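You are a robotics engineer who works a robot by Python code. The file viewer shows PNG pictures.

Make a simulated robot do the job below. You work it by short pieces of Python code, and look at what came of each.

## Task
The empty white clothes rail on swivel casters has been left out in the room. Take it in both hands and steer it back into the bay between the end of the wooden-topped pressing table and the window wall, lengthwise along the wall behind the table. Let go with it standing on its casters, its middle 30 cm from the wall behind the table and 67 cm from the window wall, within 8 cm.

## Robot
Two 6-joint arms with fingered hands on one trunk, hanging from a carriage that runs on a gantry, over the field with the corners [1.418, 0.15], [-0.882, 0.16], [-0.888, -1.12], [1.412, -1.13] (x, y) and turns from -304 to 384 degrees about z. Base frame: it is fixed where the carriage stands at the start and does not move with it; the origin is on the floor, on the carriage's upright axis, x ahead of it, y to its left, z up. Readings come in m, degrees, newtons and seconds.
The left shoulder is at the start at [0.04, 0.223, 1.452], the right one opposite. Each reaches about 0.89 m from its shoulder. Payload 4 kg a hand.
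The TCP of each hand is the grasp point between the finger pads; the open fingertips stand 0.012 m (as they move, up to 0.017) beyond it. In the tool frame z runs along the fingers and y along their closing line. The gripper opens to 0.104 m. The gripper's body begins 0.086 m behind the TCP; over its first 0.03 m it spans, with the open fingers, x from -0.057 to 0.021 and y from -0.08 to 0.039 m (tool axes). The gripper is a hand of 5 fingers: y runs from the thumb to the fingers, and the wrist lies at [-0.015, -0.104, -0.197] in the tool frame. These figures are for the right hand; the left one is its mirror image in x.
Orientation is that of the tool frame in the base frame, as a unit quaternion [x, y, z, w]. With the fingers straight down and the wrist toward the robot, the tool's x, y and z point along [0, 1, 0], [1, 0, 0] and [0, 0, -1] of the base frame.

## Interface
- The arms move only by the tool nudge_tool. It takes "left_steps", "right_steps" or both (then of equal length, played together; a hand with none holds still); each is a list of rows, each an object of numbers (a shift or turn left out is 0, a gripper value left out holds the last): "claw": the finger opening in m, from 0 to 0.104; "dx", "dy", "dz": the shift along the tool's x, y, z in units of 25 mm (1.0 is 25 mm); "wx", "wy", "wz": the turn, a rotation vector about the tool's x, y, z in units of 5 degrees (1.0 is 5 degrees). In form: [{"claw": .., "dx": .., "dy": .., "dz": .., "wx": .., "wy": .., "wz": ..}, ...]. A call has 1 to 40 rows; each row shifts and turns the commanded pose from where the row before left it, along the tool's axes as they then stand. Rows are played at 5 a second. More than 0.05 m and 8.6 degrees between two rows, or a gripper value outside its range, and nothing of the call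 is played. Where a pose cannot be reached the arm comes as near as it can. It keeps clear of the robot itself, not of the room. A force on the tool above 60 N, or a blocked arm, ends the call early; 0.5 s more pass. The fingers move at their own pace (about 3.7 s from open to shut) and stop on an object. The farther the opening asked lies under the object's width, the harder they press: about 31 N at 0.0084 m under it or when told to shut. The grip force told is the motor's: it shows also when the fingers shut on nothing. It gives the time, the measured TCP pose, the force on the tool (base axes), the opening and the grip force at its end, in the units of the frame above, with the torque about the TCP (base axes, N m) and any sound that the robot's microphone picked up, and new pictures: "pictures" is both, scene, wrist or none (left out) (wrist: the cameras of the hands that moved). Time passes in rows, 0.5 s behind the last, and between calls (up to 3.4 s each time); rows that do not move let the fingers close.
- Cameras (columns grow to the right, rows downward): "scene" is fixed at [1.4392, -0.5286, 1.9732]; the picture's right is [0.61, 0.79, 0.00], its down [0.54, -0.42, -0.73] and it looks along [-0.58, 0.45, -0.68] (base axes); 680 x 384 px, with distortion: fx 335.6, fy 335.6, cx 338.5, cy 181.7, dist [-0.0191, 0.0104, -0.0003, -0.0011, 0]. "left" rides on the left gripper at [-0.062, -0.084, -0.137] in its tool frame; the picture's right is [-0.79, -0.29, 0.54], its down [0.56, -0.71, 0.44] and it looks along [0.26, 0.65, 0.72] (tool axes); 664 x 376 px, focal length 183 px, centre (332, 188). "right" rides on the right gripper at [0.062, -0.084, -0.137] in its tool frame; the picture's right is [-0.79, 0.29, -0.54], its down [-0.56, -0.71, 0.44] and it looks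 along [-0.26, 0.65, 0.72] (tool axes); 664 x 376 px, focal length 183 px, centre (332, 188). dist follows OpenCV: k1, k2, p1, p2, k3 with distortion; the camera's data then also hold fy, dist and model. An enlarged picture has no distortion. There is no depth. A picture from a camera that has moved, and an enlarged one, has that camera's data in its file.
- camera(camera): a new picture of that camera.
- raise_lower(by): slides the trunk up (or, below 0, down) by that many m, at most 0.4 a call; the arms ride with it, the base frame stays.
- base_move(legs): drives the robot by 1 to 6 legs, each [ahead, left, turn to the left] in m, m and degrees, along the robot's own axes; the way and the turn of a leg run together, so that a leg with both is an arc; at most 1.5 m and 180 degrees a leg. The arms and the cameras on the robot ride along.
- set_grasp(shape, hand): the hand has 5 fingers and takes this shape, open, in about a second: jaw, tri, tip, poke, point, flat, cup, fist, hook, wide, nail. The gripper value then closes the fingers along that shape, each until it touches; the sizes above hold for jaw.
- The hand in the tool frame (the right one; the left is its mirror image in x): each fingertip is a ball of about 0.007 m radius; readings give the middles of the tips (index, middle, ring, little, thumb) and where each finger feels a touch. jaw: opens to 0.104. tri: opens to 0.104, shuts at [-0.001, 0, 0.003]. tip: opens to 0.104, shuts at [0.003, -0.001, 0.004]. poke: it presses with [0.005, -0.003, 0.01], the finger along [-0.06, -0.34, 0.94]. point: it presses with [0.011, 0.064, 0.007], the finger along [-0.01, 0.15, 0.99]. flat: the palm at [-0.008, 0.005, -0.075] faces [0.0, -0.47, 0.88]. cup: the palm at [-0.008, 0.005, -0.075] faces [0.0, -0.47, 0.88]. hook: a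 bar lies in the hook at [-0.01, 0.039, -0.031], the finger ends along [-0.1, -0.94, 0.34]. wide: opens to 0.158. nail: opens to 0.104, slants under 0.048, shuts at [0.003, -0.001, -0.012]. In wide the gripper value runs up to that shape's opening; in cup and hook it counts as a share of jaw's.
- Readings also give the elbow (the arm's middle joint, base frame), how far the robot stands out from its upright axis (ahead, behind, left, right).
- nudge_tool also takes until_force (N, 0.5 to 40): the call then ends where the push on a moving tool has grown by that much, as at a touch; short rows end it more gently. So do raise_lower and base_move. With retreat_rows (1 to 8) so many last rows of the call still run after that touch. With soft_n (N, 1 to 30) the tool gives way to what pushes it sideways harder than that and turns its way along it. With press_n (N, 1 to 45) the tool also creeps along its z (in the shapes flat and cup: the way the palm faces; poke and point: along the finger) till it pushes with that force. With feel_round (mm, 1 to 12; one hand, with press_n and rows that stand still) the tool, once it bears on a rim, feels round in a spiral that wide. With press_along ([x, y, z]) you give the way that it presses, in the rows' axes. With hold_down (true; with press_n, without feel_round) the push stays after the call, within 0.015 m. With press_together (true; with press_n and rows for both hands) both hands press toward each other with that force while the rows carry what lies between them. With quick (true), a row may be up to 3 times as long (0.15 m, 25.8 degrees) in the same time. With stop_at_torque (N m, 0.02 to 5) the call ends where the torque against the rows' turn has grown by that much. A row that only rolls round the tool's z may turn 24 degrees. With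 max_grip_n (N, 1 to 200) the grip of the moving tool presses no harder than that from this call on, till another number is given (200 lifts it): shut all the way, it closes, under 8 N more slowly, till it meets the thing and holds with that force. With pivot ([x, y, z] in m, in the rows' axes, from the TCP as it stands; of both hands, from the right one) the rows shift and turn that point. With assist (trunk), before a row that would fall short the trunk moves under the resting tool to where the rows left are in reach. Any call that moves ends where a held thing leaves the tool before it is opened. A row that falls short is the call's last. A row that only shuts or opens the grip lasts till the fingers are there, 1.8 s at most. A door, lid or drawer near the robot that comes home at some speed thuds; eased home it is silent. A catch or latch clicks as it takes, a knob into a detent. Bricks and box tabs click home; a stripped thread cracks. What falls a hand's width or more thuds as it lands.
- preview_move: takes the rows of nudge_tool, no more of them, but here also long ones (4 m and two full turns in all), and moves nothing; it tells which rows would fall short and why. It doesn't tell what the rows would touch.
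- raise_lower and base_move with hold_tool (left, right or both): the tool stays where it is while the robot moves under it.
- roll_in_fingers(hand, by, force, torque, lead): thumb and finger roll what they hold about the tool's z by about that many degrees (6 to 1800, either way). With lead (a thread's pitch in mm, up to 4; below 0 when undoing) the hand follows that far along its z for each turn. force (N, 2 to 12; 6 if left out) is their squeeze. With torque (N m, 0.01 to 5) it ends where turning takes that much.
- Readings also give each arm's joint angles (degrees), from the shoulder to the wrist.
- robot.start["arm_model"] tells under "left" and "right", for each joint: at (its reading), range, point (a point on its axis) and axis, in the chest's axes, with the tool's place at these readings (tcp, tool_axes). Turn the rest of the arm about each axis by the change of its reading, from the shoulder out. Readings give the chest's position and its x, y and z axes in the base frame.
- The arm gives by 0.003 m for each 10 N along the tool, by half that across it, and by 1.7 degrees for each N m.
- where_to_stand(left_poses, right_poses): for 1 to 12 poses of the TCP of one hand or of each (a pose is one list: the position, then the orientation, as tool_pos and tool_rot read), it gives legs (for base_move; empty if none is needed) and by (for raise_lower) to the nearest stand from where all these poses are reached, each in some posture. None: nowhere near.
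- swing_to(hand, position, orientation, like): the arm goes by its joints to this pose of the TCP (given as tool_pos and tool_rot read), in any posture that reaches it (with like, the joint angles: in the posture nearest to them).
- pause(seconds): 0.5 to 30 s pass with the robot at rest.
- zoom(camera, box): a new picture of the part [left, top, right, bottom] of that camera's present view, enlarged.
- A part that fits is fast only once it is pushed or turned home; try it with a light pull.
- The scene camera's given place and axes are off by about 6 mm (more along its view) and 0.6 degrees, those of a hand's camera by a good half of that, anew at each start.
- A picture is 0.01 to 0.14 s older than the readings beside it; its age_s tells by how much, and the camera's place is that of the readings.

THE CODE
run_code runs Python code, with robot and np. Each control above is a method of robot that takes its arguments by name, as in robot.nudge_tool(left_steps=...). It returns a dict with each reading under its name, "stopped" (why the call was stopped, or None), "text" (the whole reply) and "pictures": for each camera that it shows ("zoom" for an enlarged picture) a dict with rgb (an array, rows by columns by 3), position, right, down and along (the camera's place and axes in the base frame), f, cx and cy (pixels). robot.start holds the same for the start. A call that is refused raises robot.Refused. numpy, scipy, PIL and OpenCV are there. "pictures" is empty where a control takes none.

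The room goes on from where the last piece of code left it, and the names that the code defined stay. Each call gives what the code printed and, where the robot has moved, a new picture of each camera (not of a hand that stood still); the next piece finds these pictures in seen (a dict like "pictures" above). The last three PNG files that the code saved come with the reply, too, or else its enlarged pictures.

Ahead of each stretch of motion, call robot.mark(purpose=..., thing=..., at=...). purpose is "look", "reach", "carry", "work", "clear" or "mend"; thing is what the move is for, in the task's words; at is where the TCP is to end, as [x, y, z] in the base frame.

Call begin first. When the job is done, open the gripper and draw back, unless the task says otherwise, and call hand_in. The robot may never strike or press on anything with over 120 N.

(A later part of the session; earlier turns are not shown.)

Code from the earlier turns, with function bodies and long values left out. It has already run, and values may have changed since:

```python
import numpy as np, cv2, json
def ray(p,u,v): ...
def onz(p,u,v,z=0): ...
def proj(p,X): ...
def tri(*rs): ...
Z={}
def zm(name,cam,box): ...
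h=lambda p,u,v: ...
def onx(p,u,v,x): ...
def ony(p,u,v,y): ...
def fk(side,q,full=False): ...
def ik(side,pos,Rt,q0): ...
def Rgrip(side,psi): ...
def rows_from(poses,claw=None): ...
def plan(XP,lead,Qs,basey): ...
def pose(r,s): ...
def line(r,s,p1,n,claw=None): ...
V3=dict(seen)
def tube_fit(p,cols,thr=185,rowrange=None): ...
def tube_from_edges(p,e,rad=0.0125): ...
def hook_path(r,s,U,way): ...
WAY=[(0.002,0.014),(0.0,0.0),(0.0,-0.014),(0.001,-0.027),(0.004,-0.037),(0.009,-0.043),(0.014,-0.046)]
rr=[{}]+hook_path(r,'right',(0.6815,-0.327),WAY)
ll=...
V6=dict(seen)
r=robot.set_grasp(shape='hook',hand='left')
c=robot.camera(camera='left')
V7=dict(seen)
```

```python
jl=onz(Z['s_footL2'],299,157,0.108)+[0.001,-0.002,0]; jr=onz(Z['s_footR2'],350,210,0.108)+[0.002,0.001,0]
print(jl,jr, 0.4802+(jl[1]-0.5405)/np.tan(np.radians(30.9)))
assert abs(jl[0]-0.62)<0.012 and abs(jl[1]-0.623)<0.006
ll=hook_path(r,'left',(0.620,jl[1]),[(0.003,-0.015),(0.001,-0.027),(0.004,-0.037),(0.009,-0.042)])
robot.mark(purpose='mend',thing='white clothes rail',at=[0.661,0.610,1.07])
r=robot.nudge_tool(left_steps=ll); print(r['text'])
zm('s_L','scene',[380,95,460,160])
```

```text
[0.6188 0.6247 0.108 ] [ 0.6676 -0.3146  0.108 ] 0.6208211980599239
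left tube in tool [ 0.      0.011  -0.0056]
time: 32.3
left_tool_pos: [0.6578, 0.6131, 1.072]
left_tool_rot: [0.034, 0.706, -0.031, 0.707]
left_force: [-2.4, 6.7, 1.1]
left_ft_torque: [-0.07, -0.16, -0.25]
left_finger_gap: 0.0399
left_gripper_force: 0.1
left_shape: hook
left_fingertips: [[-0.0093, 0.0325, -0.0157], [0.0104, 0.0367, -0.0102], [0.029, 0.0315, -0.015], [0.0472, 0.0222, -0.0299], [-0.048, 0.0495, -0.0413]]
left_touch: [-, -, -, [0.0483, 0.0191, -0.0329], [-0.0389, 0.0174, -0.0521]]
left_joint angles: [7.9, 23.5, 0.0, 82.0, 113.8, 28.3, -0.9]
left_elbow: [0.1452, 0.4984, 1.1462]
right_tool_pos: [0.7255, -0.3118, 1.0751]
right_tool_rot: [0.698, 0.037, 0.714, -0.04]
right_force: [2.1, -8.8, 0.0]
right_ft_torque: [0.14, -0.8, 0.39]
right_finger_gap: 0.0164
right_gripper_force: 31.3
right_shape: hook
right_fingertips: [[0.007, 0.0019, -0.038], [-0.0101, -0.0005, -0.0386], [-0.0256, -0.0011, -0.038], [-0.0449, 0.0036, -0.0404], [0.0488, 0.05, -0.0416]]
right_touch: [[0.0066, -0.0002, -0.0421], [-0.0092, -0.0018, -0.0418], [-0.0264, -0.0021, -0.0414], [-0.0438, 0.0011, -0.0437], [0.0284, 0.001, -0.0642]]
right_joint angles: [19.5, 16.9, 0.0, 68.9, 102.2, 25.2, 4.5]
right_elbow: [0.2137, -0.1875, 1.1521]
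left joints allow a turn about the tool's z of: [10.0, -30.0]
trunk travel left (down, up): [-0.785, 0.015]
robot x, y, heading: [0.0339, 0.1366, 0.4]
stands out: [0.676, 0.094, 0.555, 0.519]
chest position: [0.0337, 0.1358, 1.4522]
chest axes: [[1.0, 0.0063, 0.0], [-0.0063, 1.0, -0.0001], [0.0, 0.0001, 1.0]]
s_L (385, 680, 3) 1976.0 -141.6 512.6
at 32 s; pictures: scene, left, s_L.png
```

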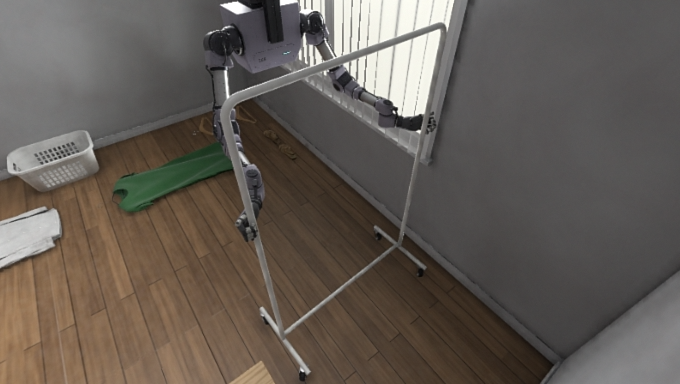

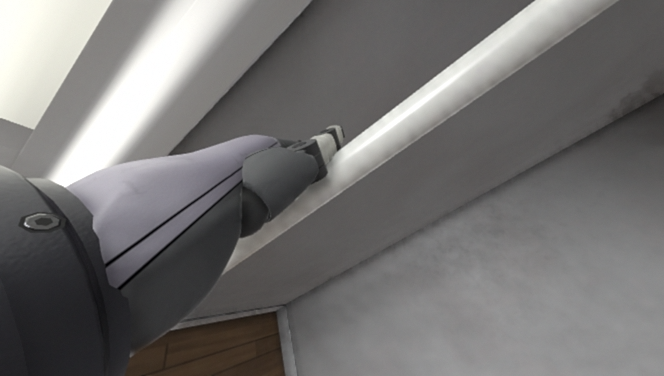

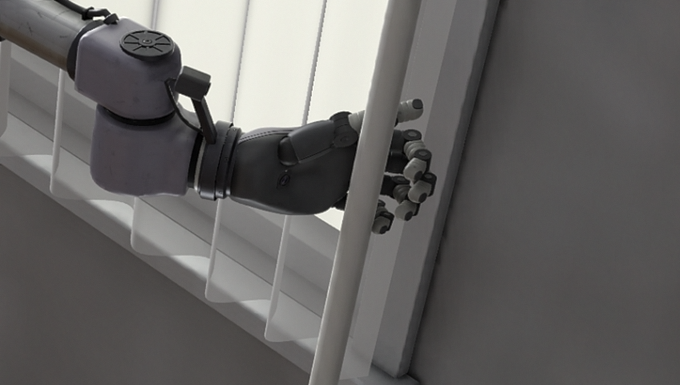

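```python
robot.mark(purpose='mend',thing='white clothes rail',at=[0.658,0.613,1.07])
r=robot.nudge_tool(left_steps=[{'claw':0.0}]*3,right_steps=[{'claw':0.0}]*3,max_grip_n=18); print(r['text'])
zm('s_L','scene',[380,95,460,160]); zm('s_R','scene',[215,195,275,260])
```

```text
time: 34.1
left_tool_pos: [0.6586, 0.6141, 1.0735]
left_tool_rot: [0.036, 0.698, -0.033, 0.714]
left_force: [1.6, 13.7, 0.1]
left_mean force: [0.21, 10.0, 0.57]
left_ft_torque: [-0.03, -0.91, -0.5]
left_finger_gap: 0.0261
left_gripper_force: 17.7
left_shape: hook
left_fingertips: [[-0.008, 0.0146, -0.0287], [0.0102, 0.0124, -0.027], [0.0265, 0.0115, -0.0291], [0.0474, 0.0182, -0.032], [-0.048, 0.0495, -0.0413]]
left_touch: [[-0.009, 0.0119, -0.0335], [0.0099, 0.0107, -0.0329], [0.0266, 0.01, -0.0339], [0.0466, 0.0145, -0.0359], [-0.0367, 0.015, -0.0548]]
left_joint angles: [8.2, 23.1, 0.0, 81.1, 110.3, 27.6, 2.8]
left_elbow: [0.1478, 0.4913, 1.1431]
right_tool_pos: [0.7251, -0.3118, 1.0751]
right_tool_rot: [0.698, 0.037, 0.714, -0.041]
right_force: [-1.0, -8.8, 0.5]
right_mean force: [0.5, -8.28, 0.11]
right_ft_torque: [0.14, -0.71, 0.41]
right_finger_gap: 0.0163
right_gripper_force: 17.8
right_shape: hook
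right_fingertips: [[0.007, 0.0019, -0.038], [-0.0101, -0.0005, -0.0386], [-0.0256, -0.0011, -0.038], [-0.0435, 0.0038, -0.0413], [0.0488, 0.05, -0.0416]]
right_touch: [[0.0076, -0.001, -0.0423], [-0.01, -0.0025, -0.0424], [-0.0258, -0.0015, -0.0415], [-0.0436, 0.001, -0.0435], [0.0276, 0.0007, -0.0645]]
right_joint angles: [19.3, 17.0, 0.0, 69.1, 102.5, 25.1, 4.4]
right_elbow: [0.212, -0.1891, 1.1516]
left joints allow a turn about the tool's z of: [10.0, -30.0]
right joints allow a turn about the tool's z of: [30.0, 0.0]
trunk travel left (down, up): [-0.785, 0.015]
robot x, y, heading: [0.034, 0.1366, 0.3]
stands out: [0.676, 0.094, 0.542, 0.518]
chest position: [0.0338, 0.1361, 1.4522]
chest axes: [[1.0, 0.0061, 0.0002], [-0.0061, 1.0, 0.0004], [-0.0002, -0.0004, 1.0]]
s_L (385, 680, 3) 1976.0 -141.6 512.6
s_R (385, 680, 3) 1981.2 892.6 -78.9
at 34 s; pictures: scene, left, s_L.png, s_R.png
```

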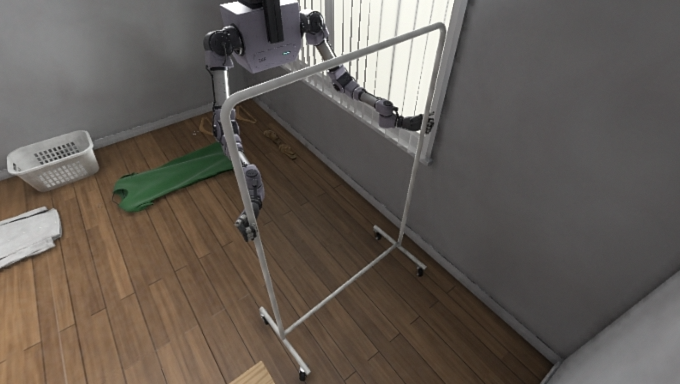

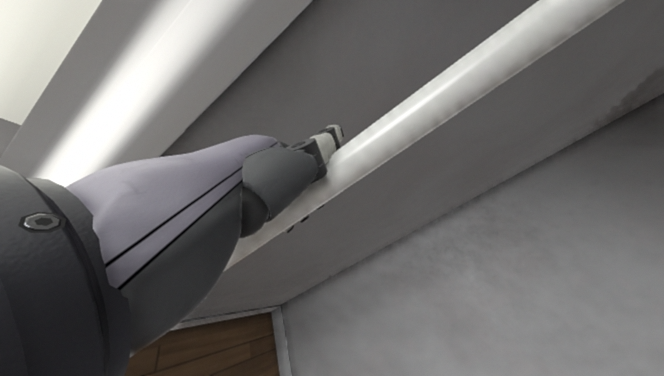

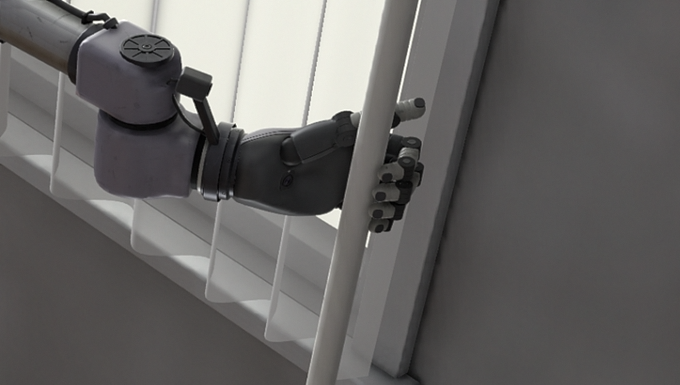

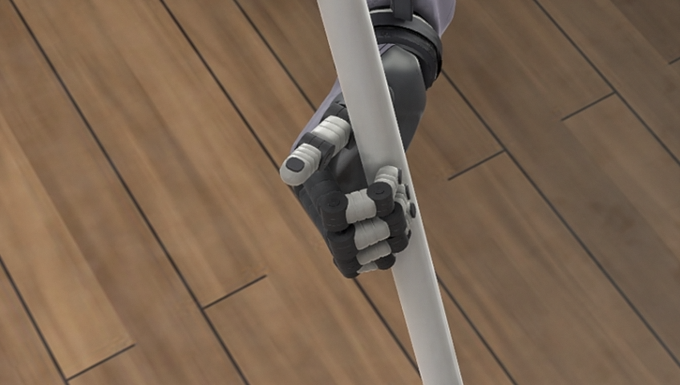

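```python
robot.mark(purpose='carry',thing='white clothes rail',at=[1.412,-0.33,1.075])
r=robot.base_move(legs=[[0.22,0.018,-3.2]],until_force=25); print(r['text'])
zm('s_low','scene',[250,210,490,384])
```

```text
time: 38.9
left_tool_pos: [0.9044, 0.5912, 1.0741]
left_tool_rot: [0.054, 0.697, -0.054, 0.713]
left_force: [0.0, 12.5, 0.5]
left_ft_torque: [-0.1, -0.72, -0.45]
left_finger_gap: 0.0248
left_gripper_force: 18.1
left_shape: hook
left_fingertips: [[-0.0067, 0.0113, -0.0301], [0.01, 0.0109, -0.0304], [0.0268, 0.0091, -0.0302], [0.0467, 0.0162, -0.0332], [-0.0479, 0.0504, -0.0432]]
left_touch: [[-0.0084, 0.0092, -0.0357], [0.0099, 0.0091, -0.035], [0.027, 0.0079, -0.0344], [0.0469, 0.0142, -0.0386], [-0.0357, 0.0141, -0.0559]]
left_joint angles: [8.1, 23.3, 0.0, 81.4, 111.2, 27.7, 2.2]
left_elbow: [0.3827, 0.5021, 1.1418]
right_tool_pos: [0.9162, -0.3361, 1.074]
right_tool_rot: [0.7, 0.019, 0.714, -0.021]
right_force: [0.0, -12.0, -0.7]
right_ft_torque: [0.12, -0.72, 0.57]
right_finger_gap: 0.0163
right_gripper_force: 18.3
right_shape: hook
right_fingertips: [[0.007, 0.0019, -0.038], [-0.0101, -0.0005, -0.0386], [-0.0256, -0.0011, -0.038], [-0.0435, 0.0038, -0.0413], [0.0488, 0.05, -0.0416]]
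right_touch: [[0.0068, -0.0001, -0.0423], [-0.0097, -0.0027, -0.0416], [-0.0259, -0.0026, -0.0422], [-0.0438, 0.0012, -0.0434], [0.0276, 0.0012, -0.0637]]
right_joint angles: [19.2, 17.2, 0.0, 69.1, 102.7, 24.9, 4.4]
right_elbow: [0.4107, -0.1859, 1.1517]
trunk travel left (down, up): [-0.785, 0.015]
robot x, y, heading: [0.2559, 0.1478, -2.7]
stands out: [0.676, 0.094, 0.542, 0.52]
chest position: [0.2509, 0.1497, 1.4535]
chest axes: [[0.9988, -0.0496, 0.0002], [0.0496, 0.9988, 0.0001], [-0.0002, -0.0001, 1.0]]
s_low (385, 680, 3) 734.4 269.6 -62.1
at 39 s; pictures: scene, right, left, s_low.png
```

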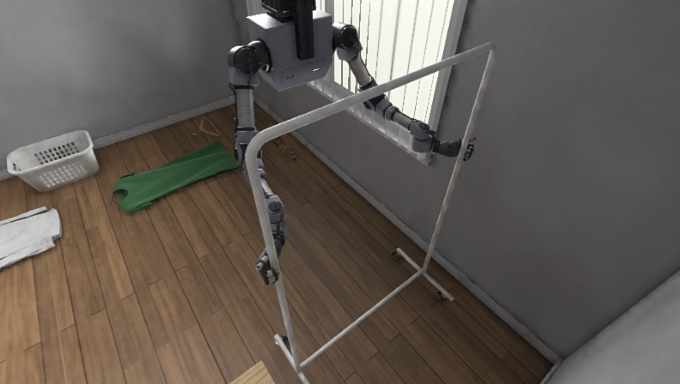

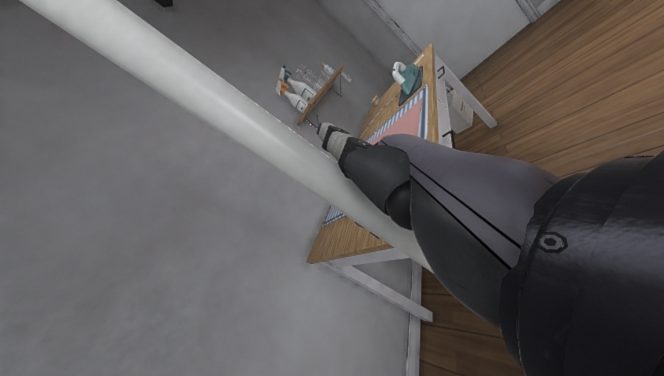

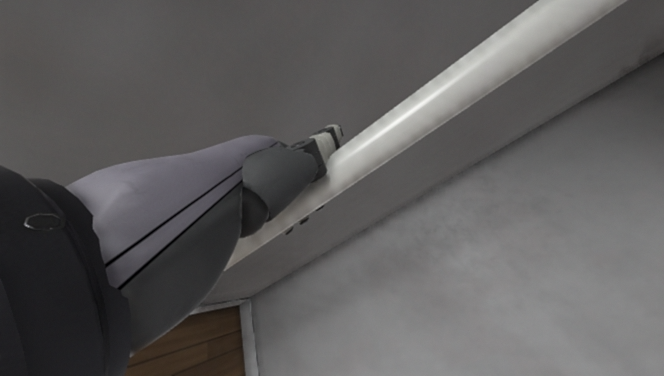

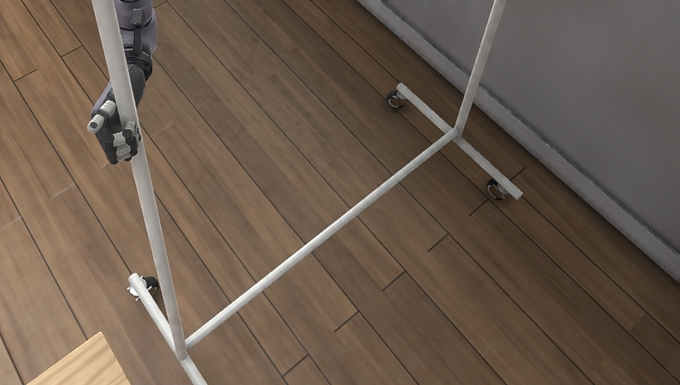

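```python
V8=dict(seen)
print(onz(Z['s_low'],182,354,.108),onz(Z['s_low'],456,136,.108))
zm('l_c','left',[190,280,300,376]); zm('r_t','right',[290,220,510,376])
```

```text
[ 0.8539 -0.3334  0.108 ] [0.8521 0.603  0.108 ]
l_c (376, 664, 3) 718.3 672.8 -360.3
r_t (376, 664, 3) 442.0 168.1 -77.1
at 39 s; pictures: l_c.png, r_t.png
```

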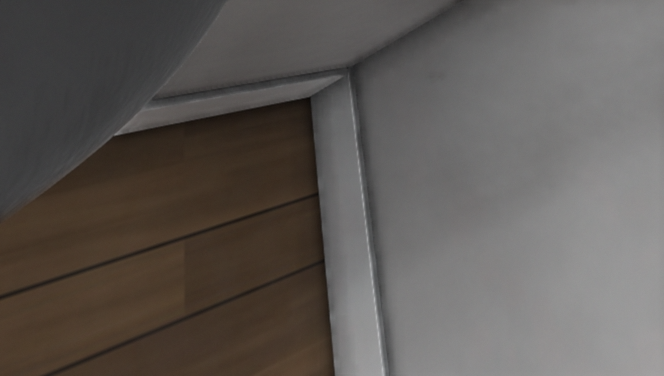

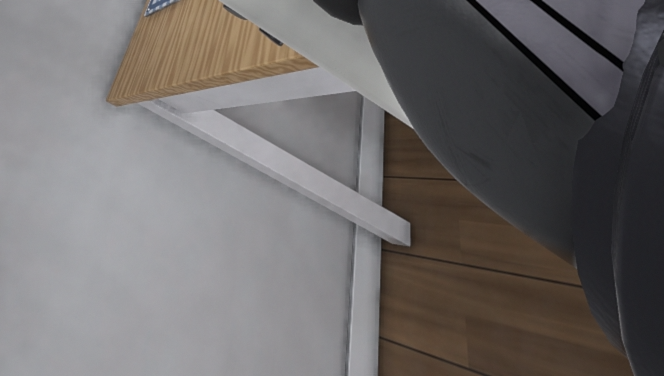

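```python
pts=[onz(Z['l_c'],311,97),onz(Z['l_c'],334,374),onz(Z['r_t'],379,374),onz(Z['r_t'],381,260)]
print(pts, onz(Z['l_c'],120,134), onz(Z['l_c'],351,68,0.095), onz(Z['r_t'],410,245))
assert min(p[0] for p in pts)>1.625
robot.mark(purpose='carry',thing='white clothes rail',at=[1.412,-0.335,1.075])
r=robot.base_move(legs=[[0.495,0.025,0]]); print(r['text'])
```

```text
[array([1.6475, 0.7887, 0.    ]), array([1.644 , 0.4542, 0.    ]), array([ 1.663 , -0.2695,  0.    ]), array([ 1.6634, -0.4763,  0.    ])] [1.3732 0.7918 0.    ] [1.6459 0.7956 0.095 ] [ 1.5858 -0.5171  0.    ]
time: 41.7
left_tool_pos: [1.402, 0.5944, 1.0727]
left_tool_rot: [0.054, 0.697, -0.055, 0.712]
left_force: [1.8, 14.7, 0.3]
left_ft_torque: [-0.24, -0.77, -0.6]
left_finger_gap: 0.0245
left_gripper_force: 18.0
left_shape: hook
left_fingertips: [[-0.0065, 0.0109, -0.0302], [0.0099, 0.0089, -0.0301], [0.0266, 0.0075, -0.0313], [0.0467, 0.0162, -0.0332], [-0.0467, 0.0498, -0.0433]]
left_touch: [[-0.008, 0.0088, -0.035], [0.0104, 0.0078, -0.0358], [0.027, 0.0068, -0.0357], [0.0476, 0.013, -0.0375], [-0.0359, 0.0135, -0.0569]]
left_joint angles: [8.0, 23.5, 0.0, 81.3, 111.2, 27.5, 2.4]
left_elbow: [0.8834, 0.5048, 1.1438]
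right_tool_pos: [1.4192, -0.3361, 1.0755]
right_tool_rot: [0.7, 0.018, 0.714, -0.022]
right_force: [3.6, -9.9, 0.1]
right_ft_torque: [0.14, -0.75, 0.6]
right_finger_gap: 0.0163
right_gripper_force: 18.3
right_shape: hook
right_fingertips: [[0.007, 0.0019, -0.038], [-0.0101, -0.0005, -0.0386], [-0.0256, -0.0011, -0.038], [-0.0435, 0.0038, -0.0413], [0.0481, 0.0506, -0.0418]]
right_touch: [[0.007, -0.0002, -0.042], [-0.0099, -0.0018, -0.0418], [-0.0264, -0.0023, -0.0414], [-0.0438, 0.0009, -0.044], [0.0285, 0.0008, -0.0637]]
right_joint angles: [19.5, 17.0, 0.0, 68.7, 102.3, 24.8, 4.7]
right_elbow: [0.9144, -0.1833, 1.1542]
trunk travel left (down, up): [-0.785, 0.015]
robot x, y, heading: [0.7518, 0.1484, -2.7]
stands out: [0.678, 0.094, 0.544, 0.519]
chest position: [0.7517, 0.1507, 1.4526]
chest axes: [[0.9988, -0.049, 0.0012], [0.049, 0.9988, 0.0006], [-0.0012, -0.0005, 1.0]]
at 42 s; pictures: scene, right, left
```

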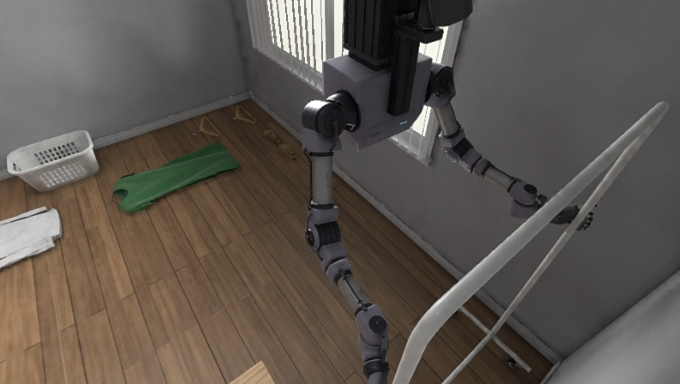

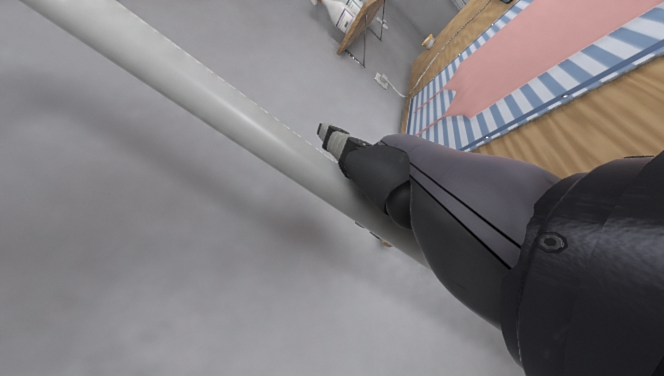

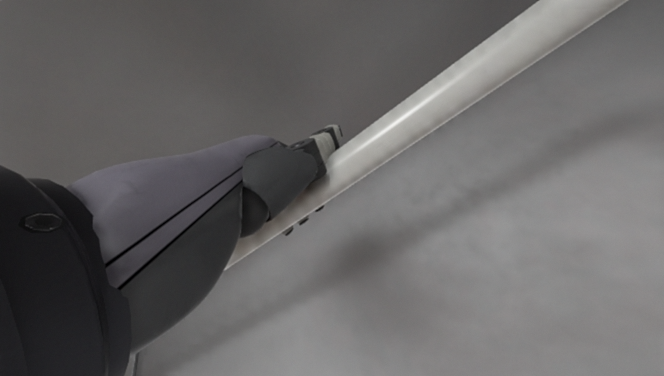

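```python
zm('s_end','scene',[430,284,590,384])
print(proj(Z['s_end'],[[1.356,0.605,0.108],[1.584,0.605,0.108],[1.128,0.605,0.108]]))
```

```text
s_end (385, 680, 3) 1267.8 -314.6 -388.3
[[272.6936 196.6504]
 [422.3683 334.3176]
 [143.1495  77.4988]]
at 42 s; pictures: s_end.png
```

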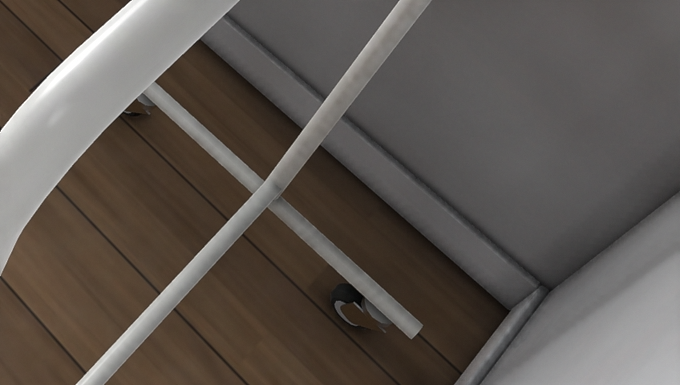

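```python
def rel(steps):
    return [dict(claw=0.104,dy=a/25,dz=b/25) for a,b in steps]
ll=rel([(4,0),(0,0),(8,-2),(10,-6),(6,-14),(2,-24),(0,-34),(0,-38),(0,-36),(0,-26),(0,-12)])
rr=rel([(4,0),(0,0),(5,-3),(6,-7),(4,-14),(1,-24),(0,-34),(0,-40),(0,-38),(0,-28),(0,-14)])
print(robot.preview_move(left_steps=ll,right_steps=rr)['text'])
robot.mark(purpose='clear',thing='white clothes rail',at=[1.22,-0.367,1.075])
r=robot.nudge_tool(left_steps=ll,right_steps=rr); print(r['text'])
zm('s_end2','scene',[430,284,590,384])
```

```text
every row is in reach
left fingertips at the last pose, as now bent (base frame): [[1.188, 0.66, 1.079], [1.188, 0.658, 1.062], [1.187, 0.658, 1.045], [1.185, 0.666, 1.025], [1.181, 0.701, 1.119]]
right fingertips at the last pose, as now bent (base frame): [[1.179, -0.365, 1.079], [1.179, -0.364, 1.062], [1.179, -0.363, 1.046], [1.176, -0.368, 1.028], [1.177, -0.414, 1.12]]
time: 44.9
left_tool_pos: [1.2163, 0.6466, 1.0718]
left_tool_rot: [0.052, 0.705, -0.049, 0.705]
left_force: [0.8, -0.6, 0.5]
left_ft_torque: [0.03, -0.02, -0.02]
left_finger_gap: 0.04
left_gripper_force: 0.0
left_shape: hook
left_fingertips: [[-0.0093, 0.0327, -0.0167], [0.0095, 0.0364, -0.0108], [0.0286, 0.0309, -0.0164], [0.0481, 0.0217, -0.0301], [-0.0497, 0.0481, -0.0421]]
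left_joint angles: [-26.6, 42.6, 0.0, 106.7, 114.2, 45.0, 19.7]
left_elbow: [0.7283, 0.6066, 1.214]
right_tool_pos: [1.2164, -0.3621, 1.0723]
right_tool_rot: [0.707, 0.015, 0.707, -0.015]
right_force: [0.8, -0.2, -0.7]
right_ft_torque: [-0.05, 0.0, -0.01]
right_finger_gap: 0.0398
right_gripper_force: 0.0
right_shape: hook
right_fingertips: [[0.0093, 0.0339, -0.0162], [-0.0101, 0.0375, -0.0101], [-0.0287, 0.0312, -0.0153], [-0.0484, 0.0208, -0.0302], [0.049, 0.0477, -0.042]]
right_joint angles: [-17.2, 35.1, 0.0, 104.0, 116.9, 40.0, 8.7]
right_elbow: [0.716, -0.2683, 1.1744]
left joints allow a turn about the tool's z of: [240.0, -50.0]
right joints allow a turn about the tool's z of: [30.0, -260.0]
trunk travel left (down, up): [-0.785, 0.015]
robot x, y, heading: [0.752, 0.1483, -2.7]
stands out: [0.493, 0.112, 0.6, 0.57]
chest position: [0.7512, 0.1503, 1.4527]
chest axes: [[0.9988, -0.049, 0.0], [0.049, 0.9988, -0.0001], [0.0, 0.0001, 1.0]]
s_end2 (385, 680, 3) 1267.8 -314.6 -388.3
at 45 s; pictures: scene, right, left, s_end2.png
```

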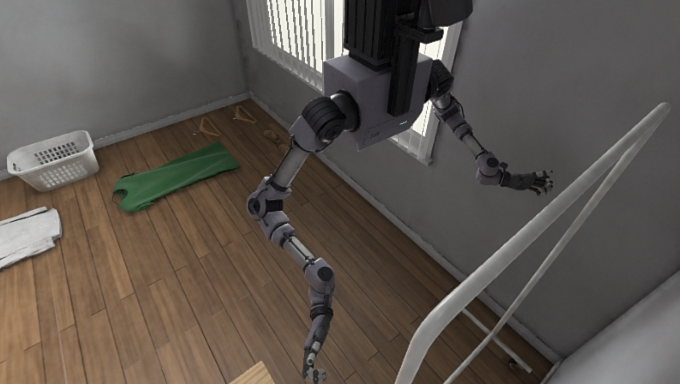

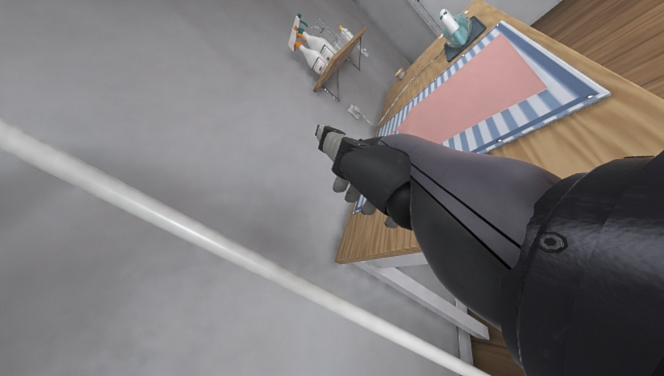

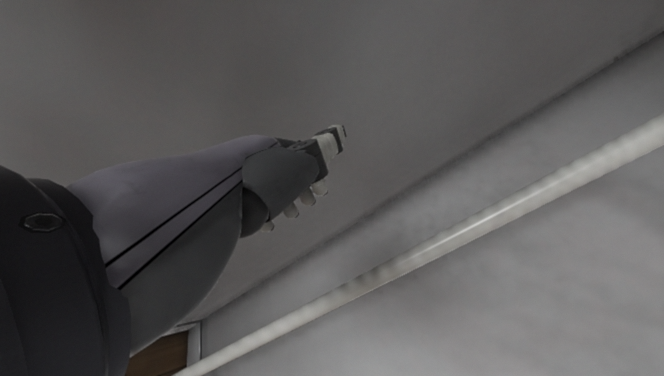

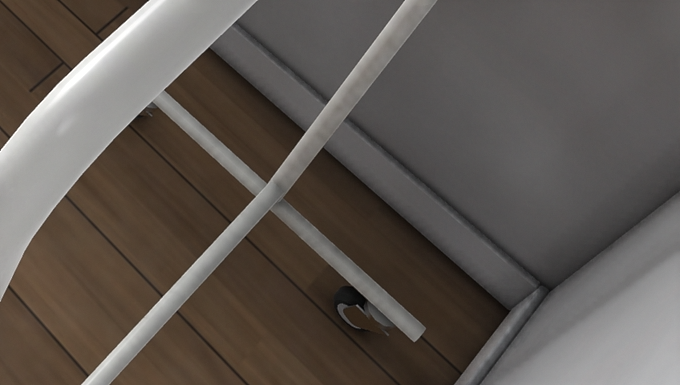

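```python
r=robot.pause(seconds=1.5)
zm('s_end3','scene',[430,284,590,384])
p=robot.camera(camera='scene')['pictures']['scene']
jl=onz(Z['s_end3'],276,198,.108); jr=ony(p,403,378,-0.333); pr=robot.camera(camera='right')['pictures']['right']
print(jl,jr,ony(pr,200,237,-0.333), np.abs(Z['s_end3']['rgb'].astype(float)-Z['s_end2']['rgb']).mean())
m=(jl+jr)/2; print('from back wall',1.662-m[0],'from window wall',0.808-m[1])
```

```text
s_end3 (385, 680, 3) 1267.8 -314.6 -388.3
[1.36   0.6069 0.108 ] [ 1.3612 -0.333   1.3571] [ 1.3789 -0.333   1.1732] 0.8280557677616501
from back wall 0.30142195423121376 from window wall 0.6710507878001173
at 46 s; pictures: scene, s_end3.png
```

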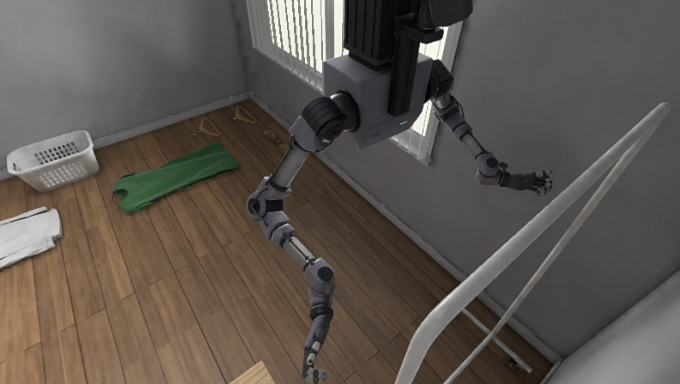

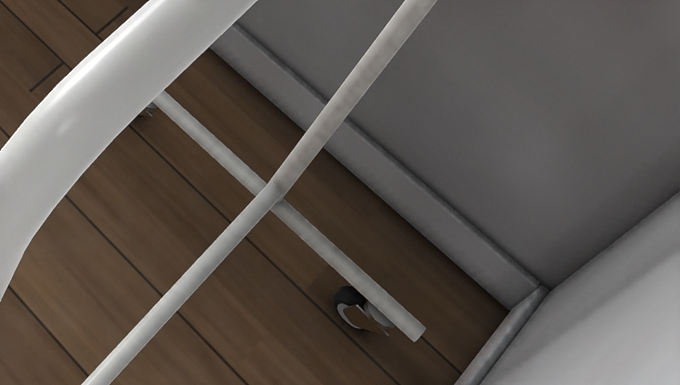

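Request:
hand_in()

```text
Handed in.
```

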